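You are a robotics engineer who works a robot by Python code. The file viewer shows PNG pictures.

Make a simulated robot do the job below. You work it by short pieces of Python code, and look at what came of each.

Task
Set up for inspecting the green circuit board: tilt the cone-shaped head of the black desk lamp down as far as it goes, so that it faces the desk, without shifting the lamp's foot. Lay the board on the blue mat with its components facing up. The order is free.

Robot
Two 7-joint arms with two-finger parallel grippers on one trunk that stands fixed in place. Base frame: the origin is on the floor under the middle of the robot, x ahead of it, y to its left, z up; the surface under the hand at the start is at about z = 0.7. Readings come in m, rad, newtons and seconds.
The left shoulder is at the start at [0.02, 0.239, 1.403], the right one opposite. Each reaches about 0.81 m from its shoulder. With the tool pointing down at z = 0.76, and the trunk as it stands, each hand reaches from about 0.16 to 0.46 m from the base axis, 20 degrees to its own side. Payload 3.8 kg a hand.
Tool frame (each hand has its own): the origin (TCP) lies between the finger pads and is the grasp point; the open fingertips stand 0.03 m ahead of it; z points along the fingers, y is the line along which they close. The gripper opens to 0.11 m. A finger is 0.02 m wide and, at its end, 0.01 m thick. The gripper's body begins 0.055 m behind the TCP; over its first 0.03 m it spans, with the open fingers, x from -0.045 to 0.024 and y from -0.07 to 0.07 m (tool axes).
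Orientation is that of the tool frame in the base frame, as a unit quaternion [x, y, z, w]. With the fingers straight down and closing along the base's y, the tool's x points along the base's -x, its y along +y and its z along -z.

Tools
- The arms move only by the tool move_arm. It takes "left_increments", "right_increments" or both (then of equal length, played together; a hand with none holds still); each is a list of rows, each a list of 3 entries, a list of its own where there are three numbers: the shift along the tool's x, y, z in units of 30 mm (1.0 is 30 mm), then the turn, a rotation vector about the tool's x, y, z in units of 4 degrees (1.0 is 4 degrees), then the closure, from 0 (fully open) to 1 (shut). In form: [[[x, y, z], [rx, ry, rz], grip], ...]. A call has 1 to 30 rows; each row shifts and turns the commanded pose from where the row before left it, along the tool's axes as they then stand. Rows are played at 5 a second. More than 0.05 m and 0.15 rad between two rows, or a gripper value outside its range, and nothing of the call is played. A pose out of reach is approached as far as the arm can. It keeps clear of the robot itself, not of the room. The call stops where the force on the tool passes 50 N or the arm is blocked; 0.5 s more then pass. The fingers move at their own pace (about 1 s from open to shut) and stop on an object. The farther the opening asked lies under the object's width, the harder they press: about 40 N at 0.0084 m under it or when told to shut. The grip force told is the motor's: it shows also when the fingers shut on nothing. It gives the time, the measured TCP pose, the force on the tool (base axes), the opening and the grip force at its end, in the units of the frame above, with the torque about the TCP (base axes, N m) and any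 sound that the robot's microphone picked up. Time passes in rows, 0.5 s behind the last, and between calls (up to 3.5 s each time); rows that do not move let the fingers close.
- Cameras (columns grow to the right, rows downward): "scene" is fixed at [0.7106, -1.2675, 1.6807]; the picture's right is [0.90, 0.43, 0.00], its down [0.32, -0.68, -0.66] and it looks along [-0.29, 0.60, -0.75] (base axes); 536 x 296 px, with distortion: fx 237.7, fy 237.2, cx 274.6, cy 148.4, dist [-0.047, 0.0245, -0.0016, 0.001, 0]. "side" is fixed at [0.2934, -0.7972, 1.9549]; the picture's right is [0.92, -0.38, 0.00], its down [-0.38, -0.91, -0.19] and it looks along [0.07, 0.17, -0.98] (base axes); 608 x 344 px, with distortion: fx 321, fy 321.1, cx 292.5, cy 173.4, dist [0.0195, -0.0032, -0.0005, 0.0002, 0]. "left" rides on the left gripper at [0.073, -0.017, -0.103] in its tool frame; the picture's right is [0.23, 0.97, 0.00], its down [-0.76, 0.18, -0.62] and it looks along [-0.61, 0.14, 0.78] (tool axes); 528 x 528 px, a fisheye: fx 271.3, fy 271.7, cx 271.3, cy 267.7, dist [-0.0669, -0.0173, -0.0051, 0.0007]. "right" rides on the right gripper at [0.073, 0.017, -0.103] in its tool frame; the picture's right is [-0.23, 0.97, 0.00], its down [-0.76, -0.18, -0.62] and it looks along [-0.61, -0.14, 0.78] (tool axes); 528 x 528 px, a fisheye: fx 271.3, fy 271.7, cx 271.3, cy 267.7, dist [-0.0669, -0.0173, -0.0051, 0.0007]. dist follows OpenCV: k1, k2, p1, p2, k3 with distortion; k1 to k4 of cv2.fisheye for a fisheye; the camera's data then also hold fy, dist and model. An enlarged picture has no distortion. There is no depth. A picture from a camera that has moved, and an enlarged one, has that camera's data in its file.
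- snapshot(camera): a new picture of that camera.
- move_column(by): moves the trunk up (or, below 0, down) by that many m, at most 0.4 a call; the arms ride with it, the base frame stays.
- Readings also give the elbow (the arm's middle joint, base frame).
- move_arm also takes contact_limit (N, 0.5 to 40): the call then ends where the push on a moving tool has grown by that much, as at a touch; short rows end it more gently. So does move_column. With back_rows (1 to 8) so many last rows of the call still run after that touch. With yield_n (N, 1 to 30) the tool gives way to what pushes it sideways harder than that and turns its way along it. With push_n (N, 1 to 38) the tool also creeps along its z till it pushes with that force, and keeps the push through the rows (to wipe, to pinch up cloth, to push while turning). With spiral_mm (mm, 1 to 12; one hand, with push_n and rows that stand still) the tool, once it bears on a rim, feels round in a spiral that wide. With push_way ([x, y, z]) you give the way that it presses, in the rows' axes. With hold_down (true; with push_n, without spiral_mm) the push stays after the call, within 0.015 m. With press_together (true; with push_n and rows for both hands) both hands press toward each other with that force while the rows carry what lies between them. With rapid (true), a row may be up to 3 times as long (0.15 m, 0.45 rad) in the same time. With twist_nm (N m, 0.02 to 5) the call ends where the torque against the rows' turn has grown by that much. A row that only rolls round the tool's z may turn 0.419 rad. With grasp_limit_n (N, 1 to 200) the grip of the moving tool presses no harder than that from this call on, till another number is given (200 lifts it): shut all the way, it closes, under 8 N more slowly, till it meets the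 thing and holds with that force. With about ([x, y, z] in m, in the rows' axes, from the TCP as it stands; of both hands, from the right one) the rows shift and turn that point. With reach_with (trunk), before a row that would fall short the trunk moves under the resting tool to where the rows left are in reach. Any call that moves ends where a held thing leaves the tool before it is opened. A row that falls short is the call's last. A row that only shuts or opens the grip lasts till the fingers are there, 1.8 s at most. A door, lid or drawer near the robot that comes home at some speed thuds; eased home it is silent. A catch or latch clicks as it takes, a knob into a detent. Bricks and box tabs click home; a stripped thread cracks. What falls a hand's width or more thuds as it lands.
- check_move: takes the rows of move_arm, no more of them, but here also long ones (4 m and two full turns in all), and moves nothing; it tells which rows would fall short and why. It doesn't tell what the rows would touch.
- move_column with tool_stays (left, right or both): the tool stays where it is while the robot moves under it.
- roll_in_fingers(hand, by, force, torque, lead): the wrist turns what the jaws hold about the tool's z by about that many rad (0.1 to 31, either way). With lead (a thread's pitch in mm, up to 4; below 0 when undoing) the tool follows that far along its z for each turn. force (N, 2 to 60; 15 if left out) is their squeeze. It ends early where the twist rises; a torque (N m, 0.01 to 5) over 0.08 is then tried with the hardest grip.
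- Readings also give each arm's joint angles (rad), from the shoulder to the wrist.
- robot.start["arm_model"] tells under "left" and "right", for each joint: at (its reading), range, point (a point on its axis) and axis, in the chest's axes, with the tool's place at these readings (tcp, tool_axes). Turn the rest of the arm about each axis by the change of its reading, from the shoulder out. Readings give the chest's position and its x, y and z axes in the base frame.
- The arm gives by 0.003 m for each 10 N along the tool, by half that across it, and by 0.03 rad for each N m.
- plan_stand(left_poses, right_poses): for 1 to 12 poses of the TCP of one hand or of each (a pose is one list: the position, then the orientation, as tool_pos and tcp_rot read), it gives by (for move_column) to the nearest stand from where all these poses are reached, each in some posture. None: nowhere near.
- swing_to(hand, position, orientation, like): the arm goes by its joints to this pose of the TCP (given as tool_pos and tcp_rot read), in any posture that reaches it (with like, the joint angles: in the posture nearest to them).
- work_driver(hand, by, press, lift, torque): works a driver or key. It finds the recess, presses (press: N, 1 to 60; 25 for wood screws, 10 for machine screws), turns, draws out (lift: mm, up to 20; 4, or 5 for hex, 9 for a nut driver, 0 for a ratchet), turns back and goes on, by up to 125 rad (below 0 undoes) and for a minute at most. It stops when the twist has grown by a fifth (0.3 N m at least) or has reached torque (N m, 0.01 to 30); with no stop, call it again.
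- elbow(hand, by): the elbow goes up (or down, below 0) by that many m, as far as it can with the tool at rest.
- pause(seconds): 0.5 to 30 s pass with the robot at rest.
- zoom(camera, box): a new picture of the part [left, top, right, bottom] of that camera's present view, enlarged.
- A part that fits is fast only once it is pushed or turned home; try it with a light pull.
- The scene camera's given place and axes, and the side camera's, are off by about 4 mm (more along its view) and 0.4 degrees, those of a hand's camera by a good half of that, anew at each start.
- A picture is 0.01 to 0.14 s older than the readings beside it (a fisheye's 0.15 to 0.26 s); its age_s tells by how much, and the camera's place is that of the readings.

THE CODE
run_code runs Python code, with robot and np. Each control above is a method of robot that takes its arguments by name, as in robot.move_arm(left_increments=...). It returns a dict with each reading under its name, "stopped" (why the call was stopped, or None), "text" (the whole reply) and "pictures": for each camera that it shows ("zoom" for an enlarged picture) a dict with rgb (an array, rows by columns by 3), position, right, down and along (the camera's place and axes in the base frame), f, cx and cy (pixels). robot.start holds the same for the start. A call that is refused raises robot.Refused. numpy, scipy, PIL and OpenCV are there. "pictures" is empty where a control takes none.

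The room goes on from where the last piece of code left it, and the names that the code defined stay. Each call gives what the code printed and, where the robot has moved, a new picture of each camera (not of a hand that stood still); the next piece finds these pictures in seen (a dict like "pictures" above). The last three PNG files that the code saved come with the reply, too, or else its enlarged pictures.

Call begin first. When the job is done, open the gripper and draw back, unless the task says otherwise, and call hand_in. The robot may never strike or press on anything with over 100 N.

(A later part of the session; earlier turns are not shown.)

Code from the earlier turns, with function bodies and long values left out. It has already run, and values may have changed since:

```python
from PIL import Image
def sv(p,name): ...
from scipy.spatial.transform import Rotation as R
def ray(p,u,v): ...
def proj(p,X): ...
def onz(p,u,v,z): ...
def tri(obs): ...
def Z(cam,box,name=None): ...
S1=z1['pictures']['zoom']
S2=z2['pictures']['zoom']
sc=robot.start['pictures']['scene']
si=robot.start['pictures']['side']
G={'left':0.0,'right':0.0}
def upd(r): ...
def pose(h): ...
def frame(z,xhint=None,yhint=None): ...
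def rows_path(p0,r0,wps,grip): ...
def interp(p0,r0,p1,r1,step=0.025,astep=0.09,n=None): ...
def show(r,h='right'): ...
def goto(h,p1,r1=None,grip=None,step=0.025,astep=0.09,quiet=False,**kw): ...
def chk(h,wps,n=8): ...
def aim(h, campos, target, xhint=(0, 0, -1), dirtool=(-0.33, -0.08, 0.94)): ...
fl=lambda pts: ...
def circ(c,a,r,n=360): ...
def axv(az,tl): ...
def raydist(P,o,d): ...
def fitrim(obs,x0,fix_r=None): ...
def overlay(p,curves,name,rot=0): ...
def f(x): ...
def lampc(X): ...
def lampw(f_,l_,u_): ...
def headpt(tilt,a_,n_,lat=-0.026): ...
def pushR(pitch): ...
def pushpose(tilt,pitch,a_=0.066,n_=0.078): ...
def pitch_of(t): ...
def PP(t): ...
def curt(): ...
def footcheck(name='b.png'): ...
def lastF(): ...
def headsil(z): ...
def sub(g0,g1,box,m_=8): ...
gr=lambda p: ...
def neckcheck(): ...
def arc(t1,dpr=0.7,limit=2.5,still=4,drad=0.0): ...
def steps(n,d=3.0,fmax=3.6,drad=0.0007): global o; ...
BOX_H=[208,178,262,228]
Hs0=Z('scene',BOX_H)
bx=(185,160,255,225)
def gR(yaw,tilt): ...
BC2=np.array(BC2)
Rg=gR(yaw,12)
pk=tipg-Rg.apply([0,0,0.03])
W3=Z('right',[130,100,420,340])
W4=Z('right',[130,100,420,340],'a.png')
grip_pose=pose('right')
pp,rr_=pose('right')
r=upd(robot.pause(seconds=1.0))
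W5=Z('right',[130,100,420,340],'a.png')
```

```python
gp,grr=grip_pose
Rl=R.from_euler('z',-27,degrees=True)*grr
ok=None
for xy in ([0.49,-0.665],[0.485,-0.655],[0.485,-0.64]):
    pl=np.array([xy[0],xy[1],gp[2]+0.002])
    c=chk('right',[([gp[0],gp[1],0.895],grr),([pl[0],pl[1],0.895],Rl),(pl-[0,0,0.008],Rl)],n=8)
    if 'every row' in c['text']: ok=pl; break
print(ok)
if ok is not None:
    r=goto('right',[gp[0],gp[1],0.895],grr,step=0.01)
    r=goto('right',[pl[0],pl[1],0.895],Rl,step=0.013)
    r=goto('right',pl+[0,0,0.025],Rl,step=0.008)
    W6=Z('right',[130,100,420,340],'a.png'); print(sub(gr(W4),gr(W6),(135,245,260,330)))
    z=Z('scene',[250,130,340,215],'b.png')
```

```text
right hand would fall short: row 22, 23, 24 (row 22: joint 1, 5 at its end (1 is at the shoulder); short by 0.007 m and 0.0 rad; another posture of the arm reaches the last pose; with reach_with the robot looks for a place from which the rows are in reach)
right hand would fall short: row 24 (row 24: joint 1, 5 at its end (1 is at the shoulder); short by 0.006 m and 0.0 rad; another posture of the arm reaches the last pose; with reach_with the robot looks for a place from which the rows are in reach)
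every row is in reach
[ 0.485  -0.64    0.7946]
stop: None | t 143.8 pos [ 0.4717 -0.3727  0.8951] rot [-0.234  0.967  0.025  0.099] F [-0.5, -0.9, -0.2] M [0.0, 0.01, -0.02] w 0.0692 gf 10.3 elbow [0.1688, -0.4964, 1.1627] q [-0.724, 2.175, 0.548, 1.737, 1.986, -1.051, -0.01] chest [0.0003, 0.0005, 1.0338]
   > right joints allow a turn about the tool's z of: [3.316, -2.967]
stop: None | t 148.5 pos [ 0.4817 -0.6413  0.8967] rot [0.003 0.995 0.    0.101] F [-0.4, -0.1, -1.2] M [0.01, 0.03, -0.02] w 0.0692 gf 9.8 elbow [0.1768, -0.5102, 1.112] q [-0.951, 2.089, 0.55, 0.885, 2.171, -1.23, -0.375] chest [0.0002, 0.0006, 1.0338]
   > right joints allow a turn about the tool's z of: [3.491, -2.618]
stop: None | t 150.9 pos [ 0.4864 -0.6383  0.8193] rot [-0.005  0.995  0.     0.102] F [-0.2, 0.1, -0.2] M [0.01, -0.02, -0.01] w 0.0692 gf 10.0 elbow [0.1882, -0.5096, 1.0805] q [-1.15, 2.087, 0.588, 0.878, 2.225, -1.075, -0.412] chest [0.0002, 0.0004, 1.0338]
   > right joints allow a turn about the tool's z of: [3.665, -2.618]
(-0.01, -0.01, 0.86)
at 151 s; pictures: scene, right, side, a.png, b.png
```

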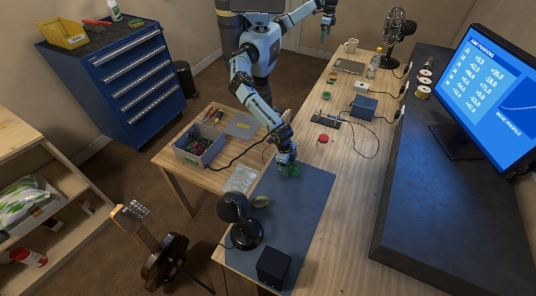

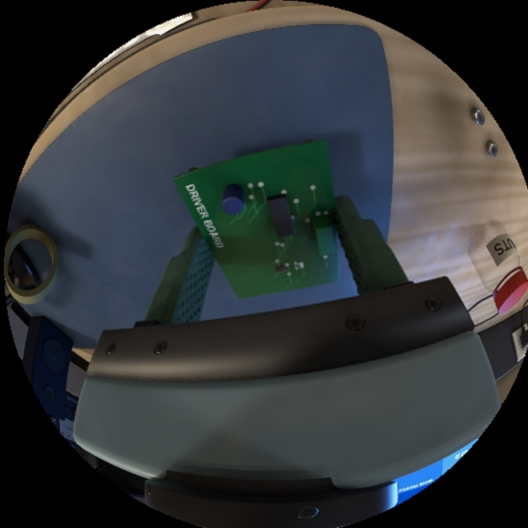

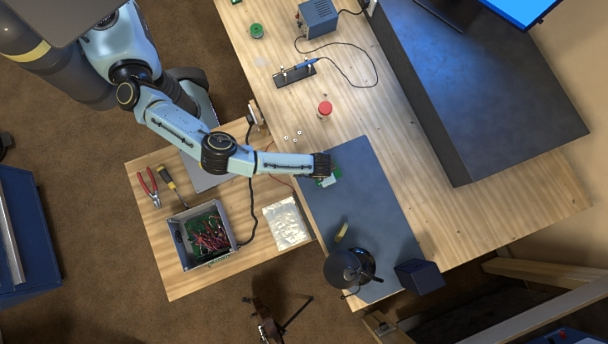

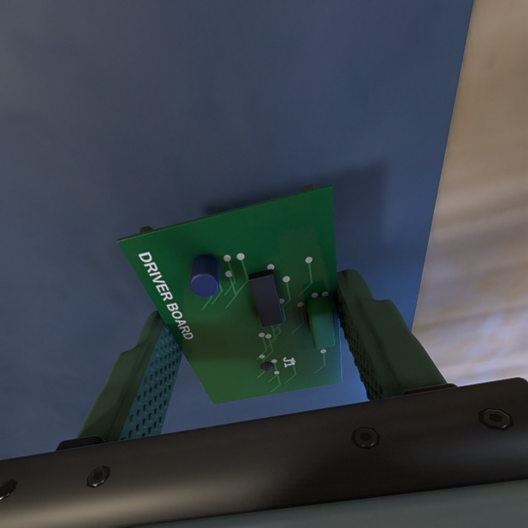

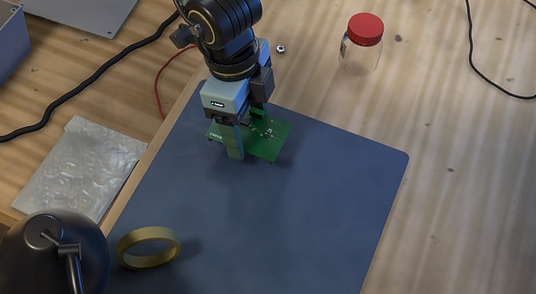

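```python
r=upd(robot.move_column(by=-0.04,tool_stays='right',contact_limit=10)); show(r)
pl=np.array([0.487,-0.648,gp[2]+0.002])
c=chk('right',[(pl+[0,0,0.008],Rl),(pl-[0,0,0.008],Rl)],n=5)
if 'every row' in c['text']:
    r=goto('right',pl+[0,0,0.008],Rl,step=0.004,contact_limit=3)
    r=goto('right',pl-[0,0,0.006],Rl,step=0.0007,contact_limit=2.5)
    r=upd(robot.pause(seconds=1.0)); print(r['right_mean force'],r['right_tool_pos'],r['right_grip_width'])
    W7=Z('right',[130,100,420,340],'a.png'); print(sub(gr(W4),gr(W7),(135,245,260,330)))
    z=Z('scene',[265,150,315,190],'b.png')
```

```text
stop: None | t 154.1 pos [ 0.4867 -0.6384  0.8196] rot [-0.005  0.995  0.     0.102] F [-0.2, 0.1, -0.2] M [0.0, 0.03, 0.03] w 0.0692 gf 10.3 elbow [0.1823, -0.5108, 1.0592] q [-1.047, 2.091, 0.567, 0.88, 2.197, -1.157, -0.398] chest [-0.0002, 0.0004, 0.9913]
every row is in reach
stop: None | t 155.5 pos [ 0.4882 -0.6483  0.8029] rot [0.001 0.995 0.001 0.104] F [0.1, 0.8, -0.6] M [0.03, -0.04, 0.0] w 0.0692 gf 9.6 elbow [0.1895, -0.5088, 1.046] q [-1.124, 2.094, 0.595, 0.819, 2.238, -1.134, -0.442] chest [-0.0001, 0.0003, 0.9913]
   > right joints allow a turn about the tool's z of: [3.665, -2.443]
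stop: stopped in row 14 (right hand): the force on the tool changed by as much as was asked; the commanded pose now lies on the row's line, as far along as the tool got | t 158.7 pos [ 0.4861 -0.6482  0.7949] rot [-0.003  0.995  0.     0.102] F [0.3, -0.6, 0.2] M [0.07, -0.04, 0.02] w 0.0692 gf 10.2 elbow [0.1886, -0.5086, 1.0423] q [-1.143, 2.096, 0.597, 0.819, 2.241, -1.124, -0.45] chest [-0.0002, 0.0005, 0.9913]
   > right joints allow a turn about the tool's z of: [3.665, -2.443]
   > stopped in row 14 (right hand): the force on the tool changed by as much as was asked; the commanded pose now lies on the row's line, as far along as the tool got
[-0.1, -0.06, 0.27] [0.4861, -0.6482, 0.7949] 0.0692
(-0.02, -0.03, 0.82)
at 160 s; pictures: scene, right, left, side, a.png, b.png
```

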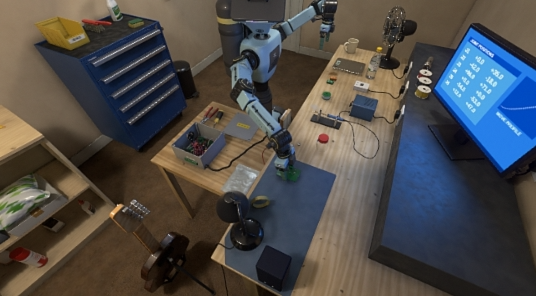

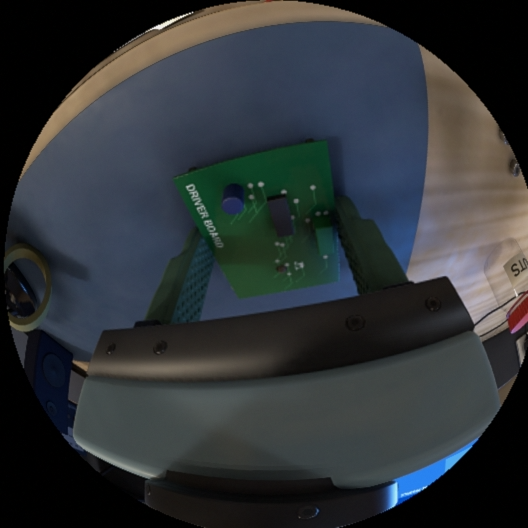

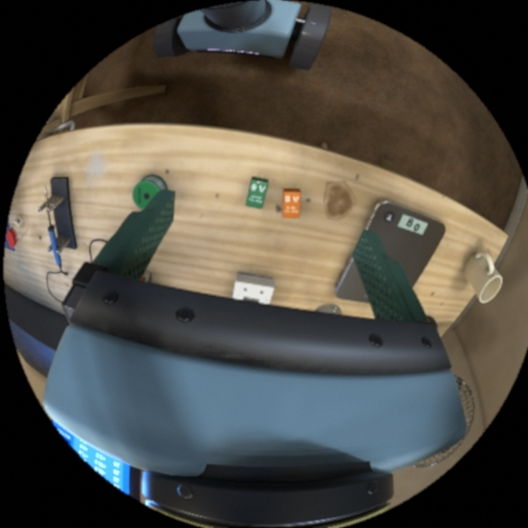

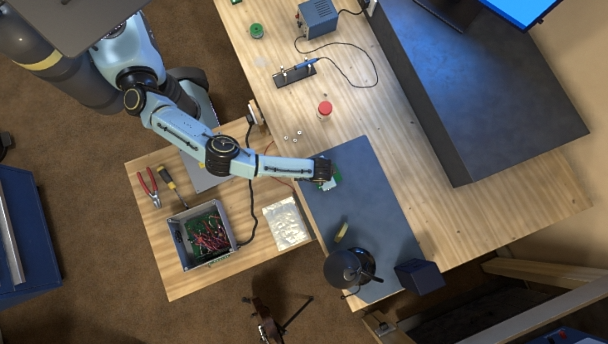

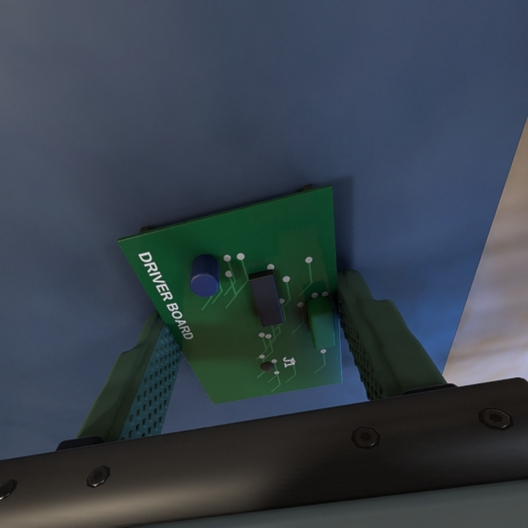

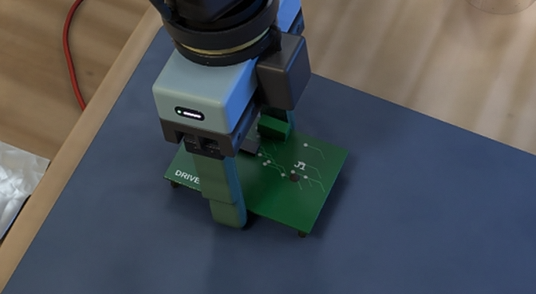

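```python
G['right']=0.1
r=upd(robot.move_arm(right_increments=[[[0,0,0],[0,0,0],g] for g in (0.33,0.28,0.2,0.1,0.1,0.1)])); show(r)
pp,rr_=pose('right')
r=goto('right',pp+[0,0,0.03],step=0.005)
r=goto('right',pp+[-0.03,0.03,0.15],step=0.015,grip=0.0)
z=Z('scene',[262,148,322,192],'b.png')
```

```text
stop: None | t 161.7 pos [ 0.4861 -0.6482  0.7949] rot [-0.003  0.995  0.     0.102] F [0.7, 0.1, 0.8] M [-0.03, -0.02, -0.01] w 0.0995 gf 0.1 elbow [0.1886, -0.5086, 1.0423] q [-1.143, 2.096, 0.597, 0.819, 2.241, -1.124, -0.45] chest [-0.0002, 0.0004, 0.9913]
   > right joints allow a turn about the tool's z of: [3.665, -2.443]
stop: None | t 163.4 pos [ 0.4873 -0.6484  0.825 ] rot [-0.004  0.995  0.     0.103] F [-0.4, 0.0, -0.2] M [0.02, 0.01, -0.01] w 0.0995 gf 0.0 elbow [0.187, -0.5063, 1.0569] q [-1.073, 2.101, 0.592, 0.812, 2.218, -1.187, -0.442] chest [-0.0002, 0.0004, 0.9913]
   > right joints allow a turn about the tool's z of: [3.665, -2.618]
stop: None | t 165.7 pos [ 0.4554 -0.6181  0.9455] rot [-0.003  0.995  0.     0.102] F [0.5, -0.6, -0.1] M [0.0, -0.01, 0.0] w 0.1101 gf 0.1 elbow [0.1365, -0.5181, 1.1072] q [-0.635, 2.051, 0.513, 1.045, 2.04, -1.417, -0.262] chest [-0.0003, 0.0003, 0.9913]
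   > right joints allow a turn about the tool's z of: [3.491, -2.793]
at 166 s; pictures: scene, right, side, b.png
```

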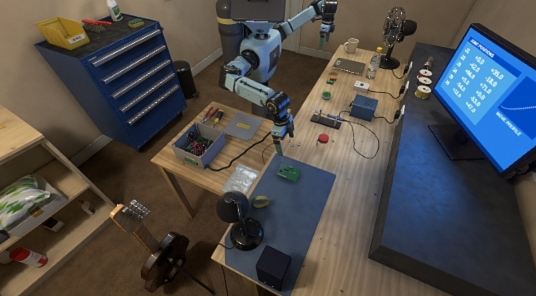

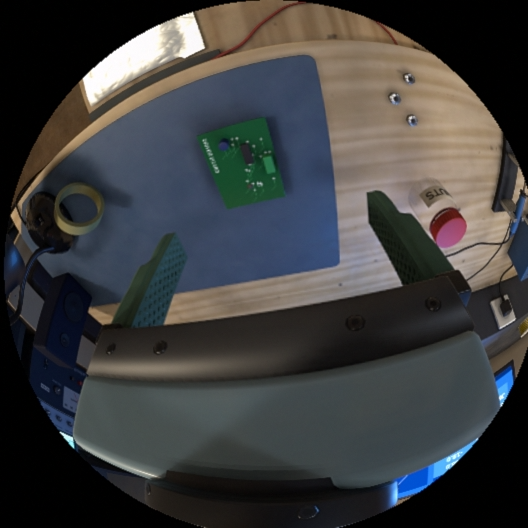

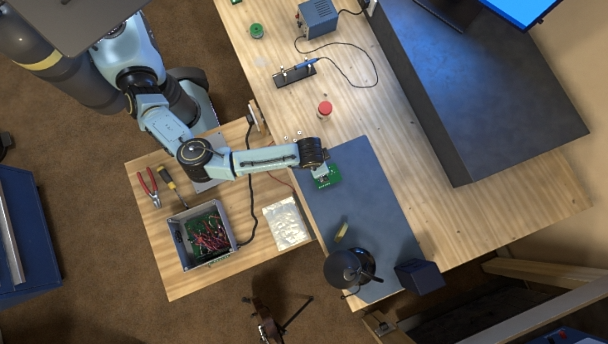

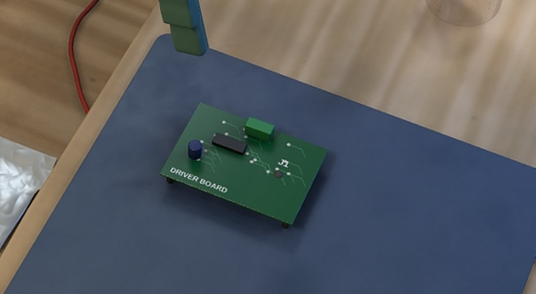

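```python
r=upd(robot.move_column(by=0.16)); show(r)
P,Rr=aim('right',np.array([0.45,-0.56,1.03]),[0.41,-0.96,0.90],xhint=(0.3,0,-1)); print(P)
c=chk('right',[(P,Rr)],n=8)
if 'every row' in c['text']:
    r=goto('right',P,Rr)
    p=robot.snapshot(camera='right')['pictures']['right']; uv=proj(p,[0.43,-0.96,0.88]); print(uv)
    V7=Z('right',[uv[0]-75,max(0,uv[1]-75),uv[0]+75,uv[1]+75]); Image.fromarray(V7['rgb'][::-1,::-1]).save('a.png')
Hs8=Z('scene',BOX_H,'b.png'); print('head shift',sub(gr(Hs0),gr(Hs8),bx)); o,z=neckcheck()
```

```text
stop: None | t 168.2 pos [ 0.4555 -0.6183  1.1049] rot [-0.003  0.995  0.     0.102] F [0.5, -0.2, 0.1] M [-0.01, -0.01, 0.0] w 0.1101 gf 0.1 elbow [0.1388, -0.5165, 1.2653] q [-0.634, 2.051, 0.506, 1.049, 2.044, -1.412, -0.262] chest [0.0001, -0.0002, 1.1518]
[ 0.4195 -0.6834  1.0214]
every row is in reach
stop: None | t 173.1 pos [ 0.4191 -0.6827  1.0218] rot [ 0.713  0.526 -0.229  0.403] F [-0.4, -0.2, 0.3] M [-0.02, 0.01, 0.0] w 0.1101 gf 0.0 elbow [0.1192, -0.5329, 1.2362] q [-0.663, 1.951, 0.291, 1.583, 0.888, -1.358, 2.321] chest [0.0, -0.0002, 1.1519]
   > right joints allow a turn about the tool's z of: [0.698, -5.585]
[275.9792 164.1451]
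head shift (-0.15, -0.09, 0.89)
  scene hinge/foot (1 mm/px), side neck/foot (0.55 mm/px) [(-0.31, 1.49, 0.89), (-0.17, 1.09, 0.99), (1.81, 1.1, 1.0), (1.19, 1.12, 0.99)]
at 173 s; pictures: scene, right, left, side, a.png, b.png
```

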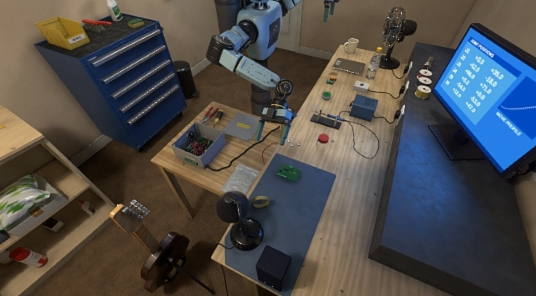

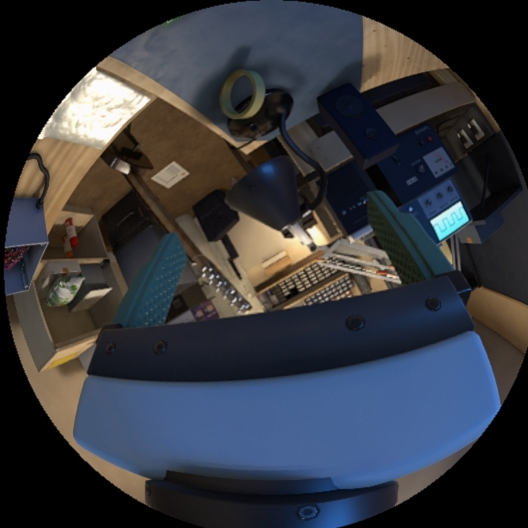

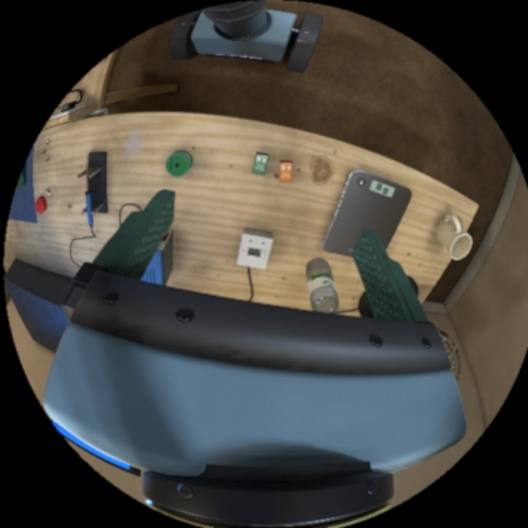

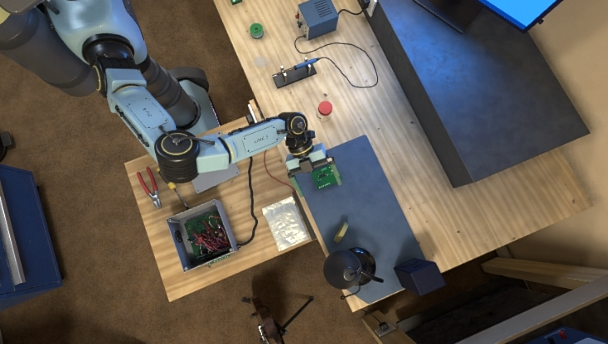

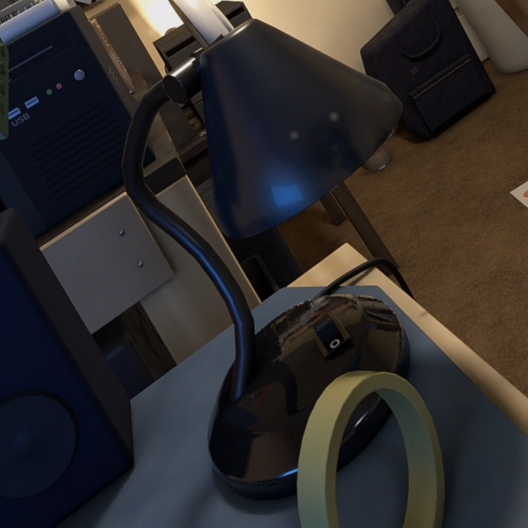

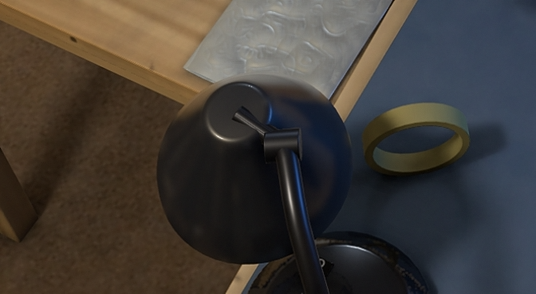

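```python
pp,rr_=pose('right')
c=chk('right',[(pp+[-0.08,0.05,0.06],rr_)],n=4)
if 'every row' in c['text']: r=goto('right',pp+[-0.08,0.05,0.06],rr_)
r=upd(robot.move_column(by=0.15)); show(r); show(r,'left')
s1=robot.snapshot(camera='scene')['pictures']['scene']; s2=robot.snapshot(camera='side')['pictures']['side']
def dif(a,b):
    d=np.abs(a['rgb'].astype(int)-b['rgb'].astype(int)).max(2); return np.clip(d*4,0,255).astype(np.uint8)
Image.fromarray(dif(s1,sc)).resize((1072,592)).save('a.png'); Image.fromarray(dif(s2,si)).resize((1216,688)).save('b.png')
z=Z('scene',[195,135,345,265],'c.png')
```

```text
every row is in reach
stop: None | t 174.7 pos [ 0.3403 -0.633   1.0824] rot [ 0.713  0.527 -0.229  0.402] F [0.2, 0.9, -0.3] M [0.02, 0.01, 0.04] w 0.1101 gf 0.0 elbow [0.0337, -0.5513, 1.2211] q [0.227, 1.792, -0.26, 1.997, 0.82, -1.703, 2.218] chest [0.0, -0.0009, 1.1497]
   > right joints allow a turn about the tool's z of: [0.873, -5.585]
stop: None | t 177.1 pos [ 0.3399 -0.6321  1.23  ] rot [ 0.713  0.527 -0.229  0.402] F [-0.2, -1.1, -1.0] M [0.0, -0.01, 0.02] w 0.1101 gf 0.0 elbow [0.033, -0.554, 1.3661] q [0.225, 1.785, -0.265, 1.998, 0.815, -1.702, 2.224] chest [0.0001, -0.0009, 1.3015]
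stop: None | t 177.1 pos [0.3597 0.1809 1.3496] rot [-0.001  1.     0.    -0.001] F [-1.1, -0.6, -0.4] M [0.03, 0.01, 0.0] w 0.1102 gf 0.1 elbow [0.2311, 0.4353, 1.452] q [2.19, 0.742, -1.583, 1.861, -1.005, 1.817, -1.953] chest [0.0001, -0.0009, 1.3015]
at 177 s; pictures: scene, right, left, side, a.png, b.png, c.png
```

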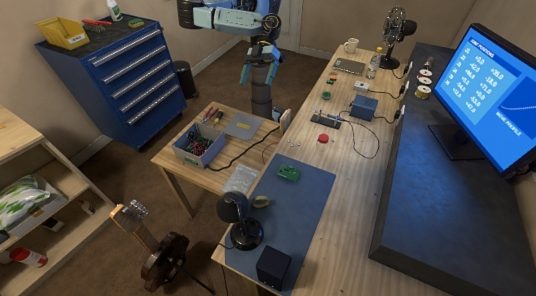

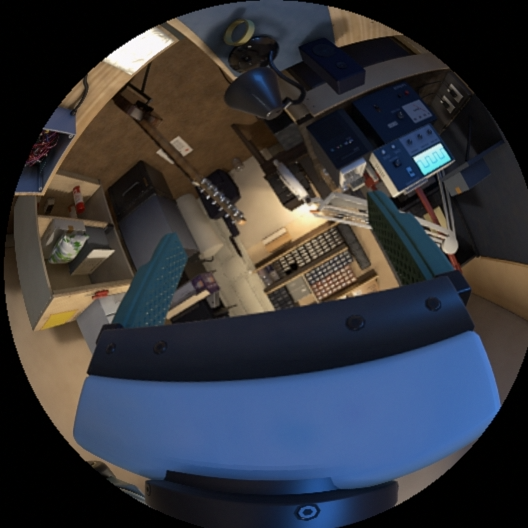

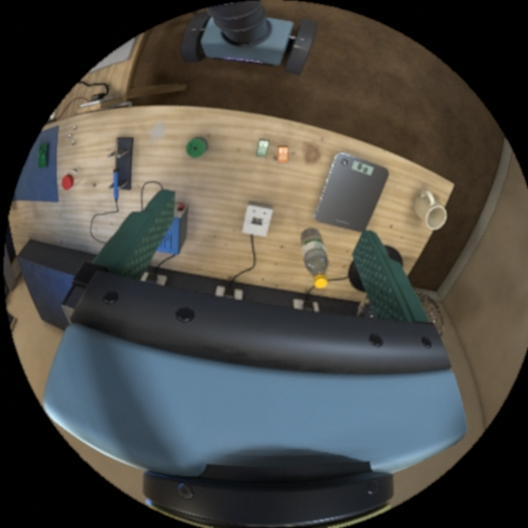

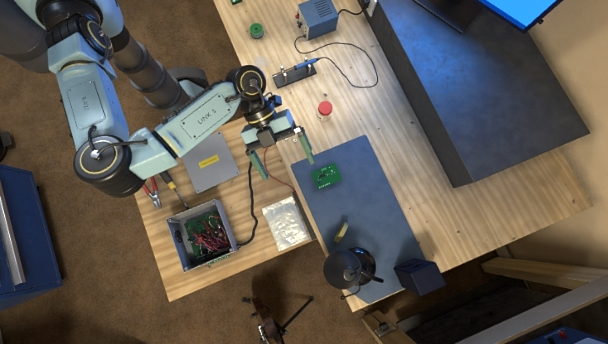

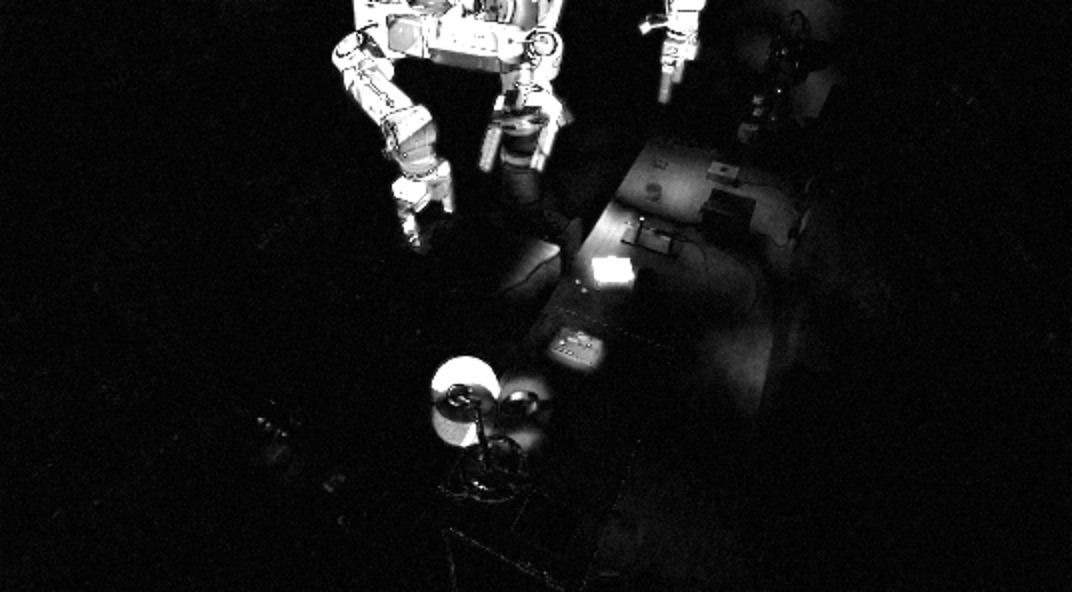

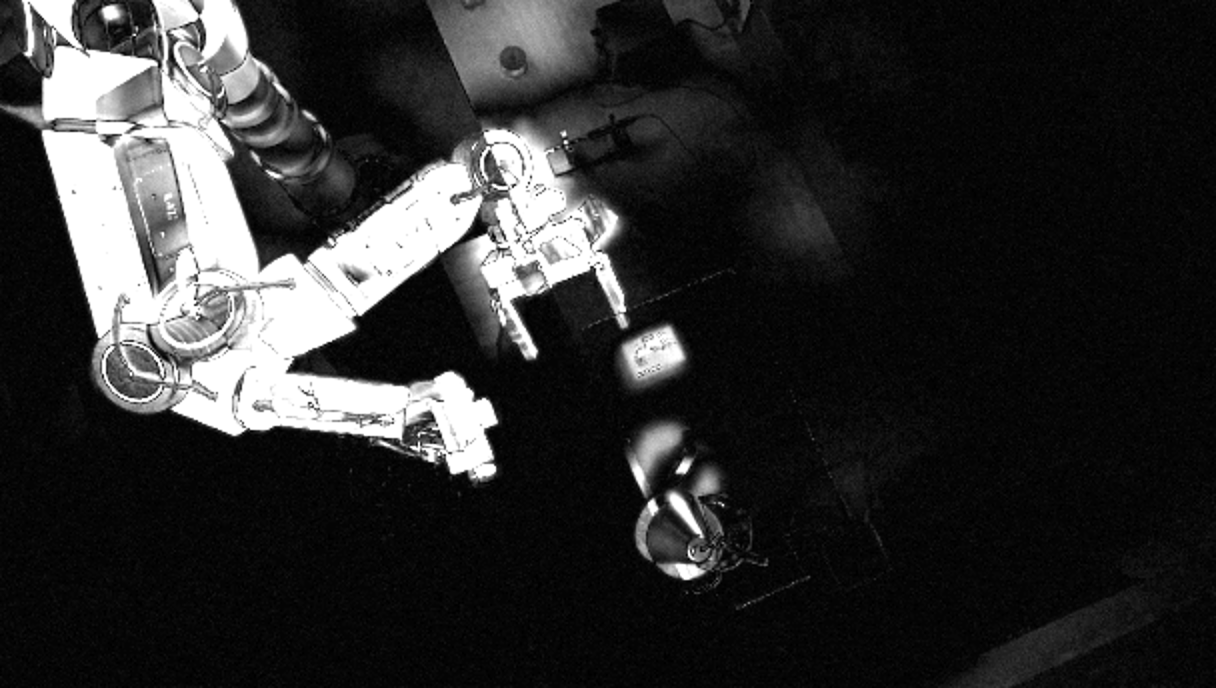

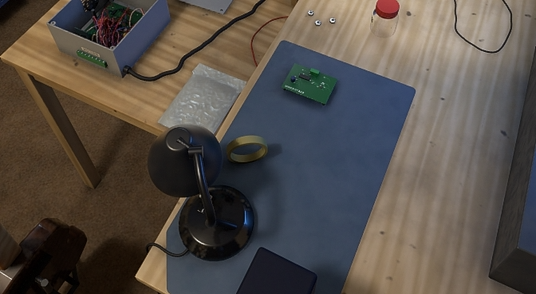

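```python
zs=Z('side',[305,205,415,315],'a.png'); zc=Z('scene',[200,165,310,275])
print('tape side (1.2 mm/px)',sub(gr(S2),gr(zs),(218,48,272,112),14),'tape scene (1.7 mm/px)',sub(gr(S1),gr(zc),(258,76,312,116),14))
print('speaker/mat end',sub(gr(S2),gr(zs),(400,160,570,300),8))
```

```text
tape side (1.2 mm/px) (-4.85, 10.25, 0.87) tape scene (1.7 mm/px) (-1.01, 0.29, 0.77)
speaker/mat end (0.24, 0.01, 1.0)
at 177 s; pictures: a.png
```

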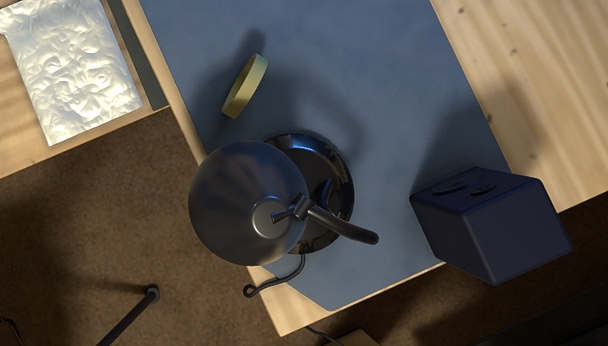

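Request:
hand_in()

```text
Handed in.
```

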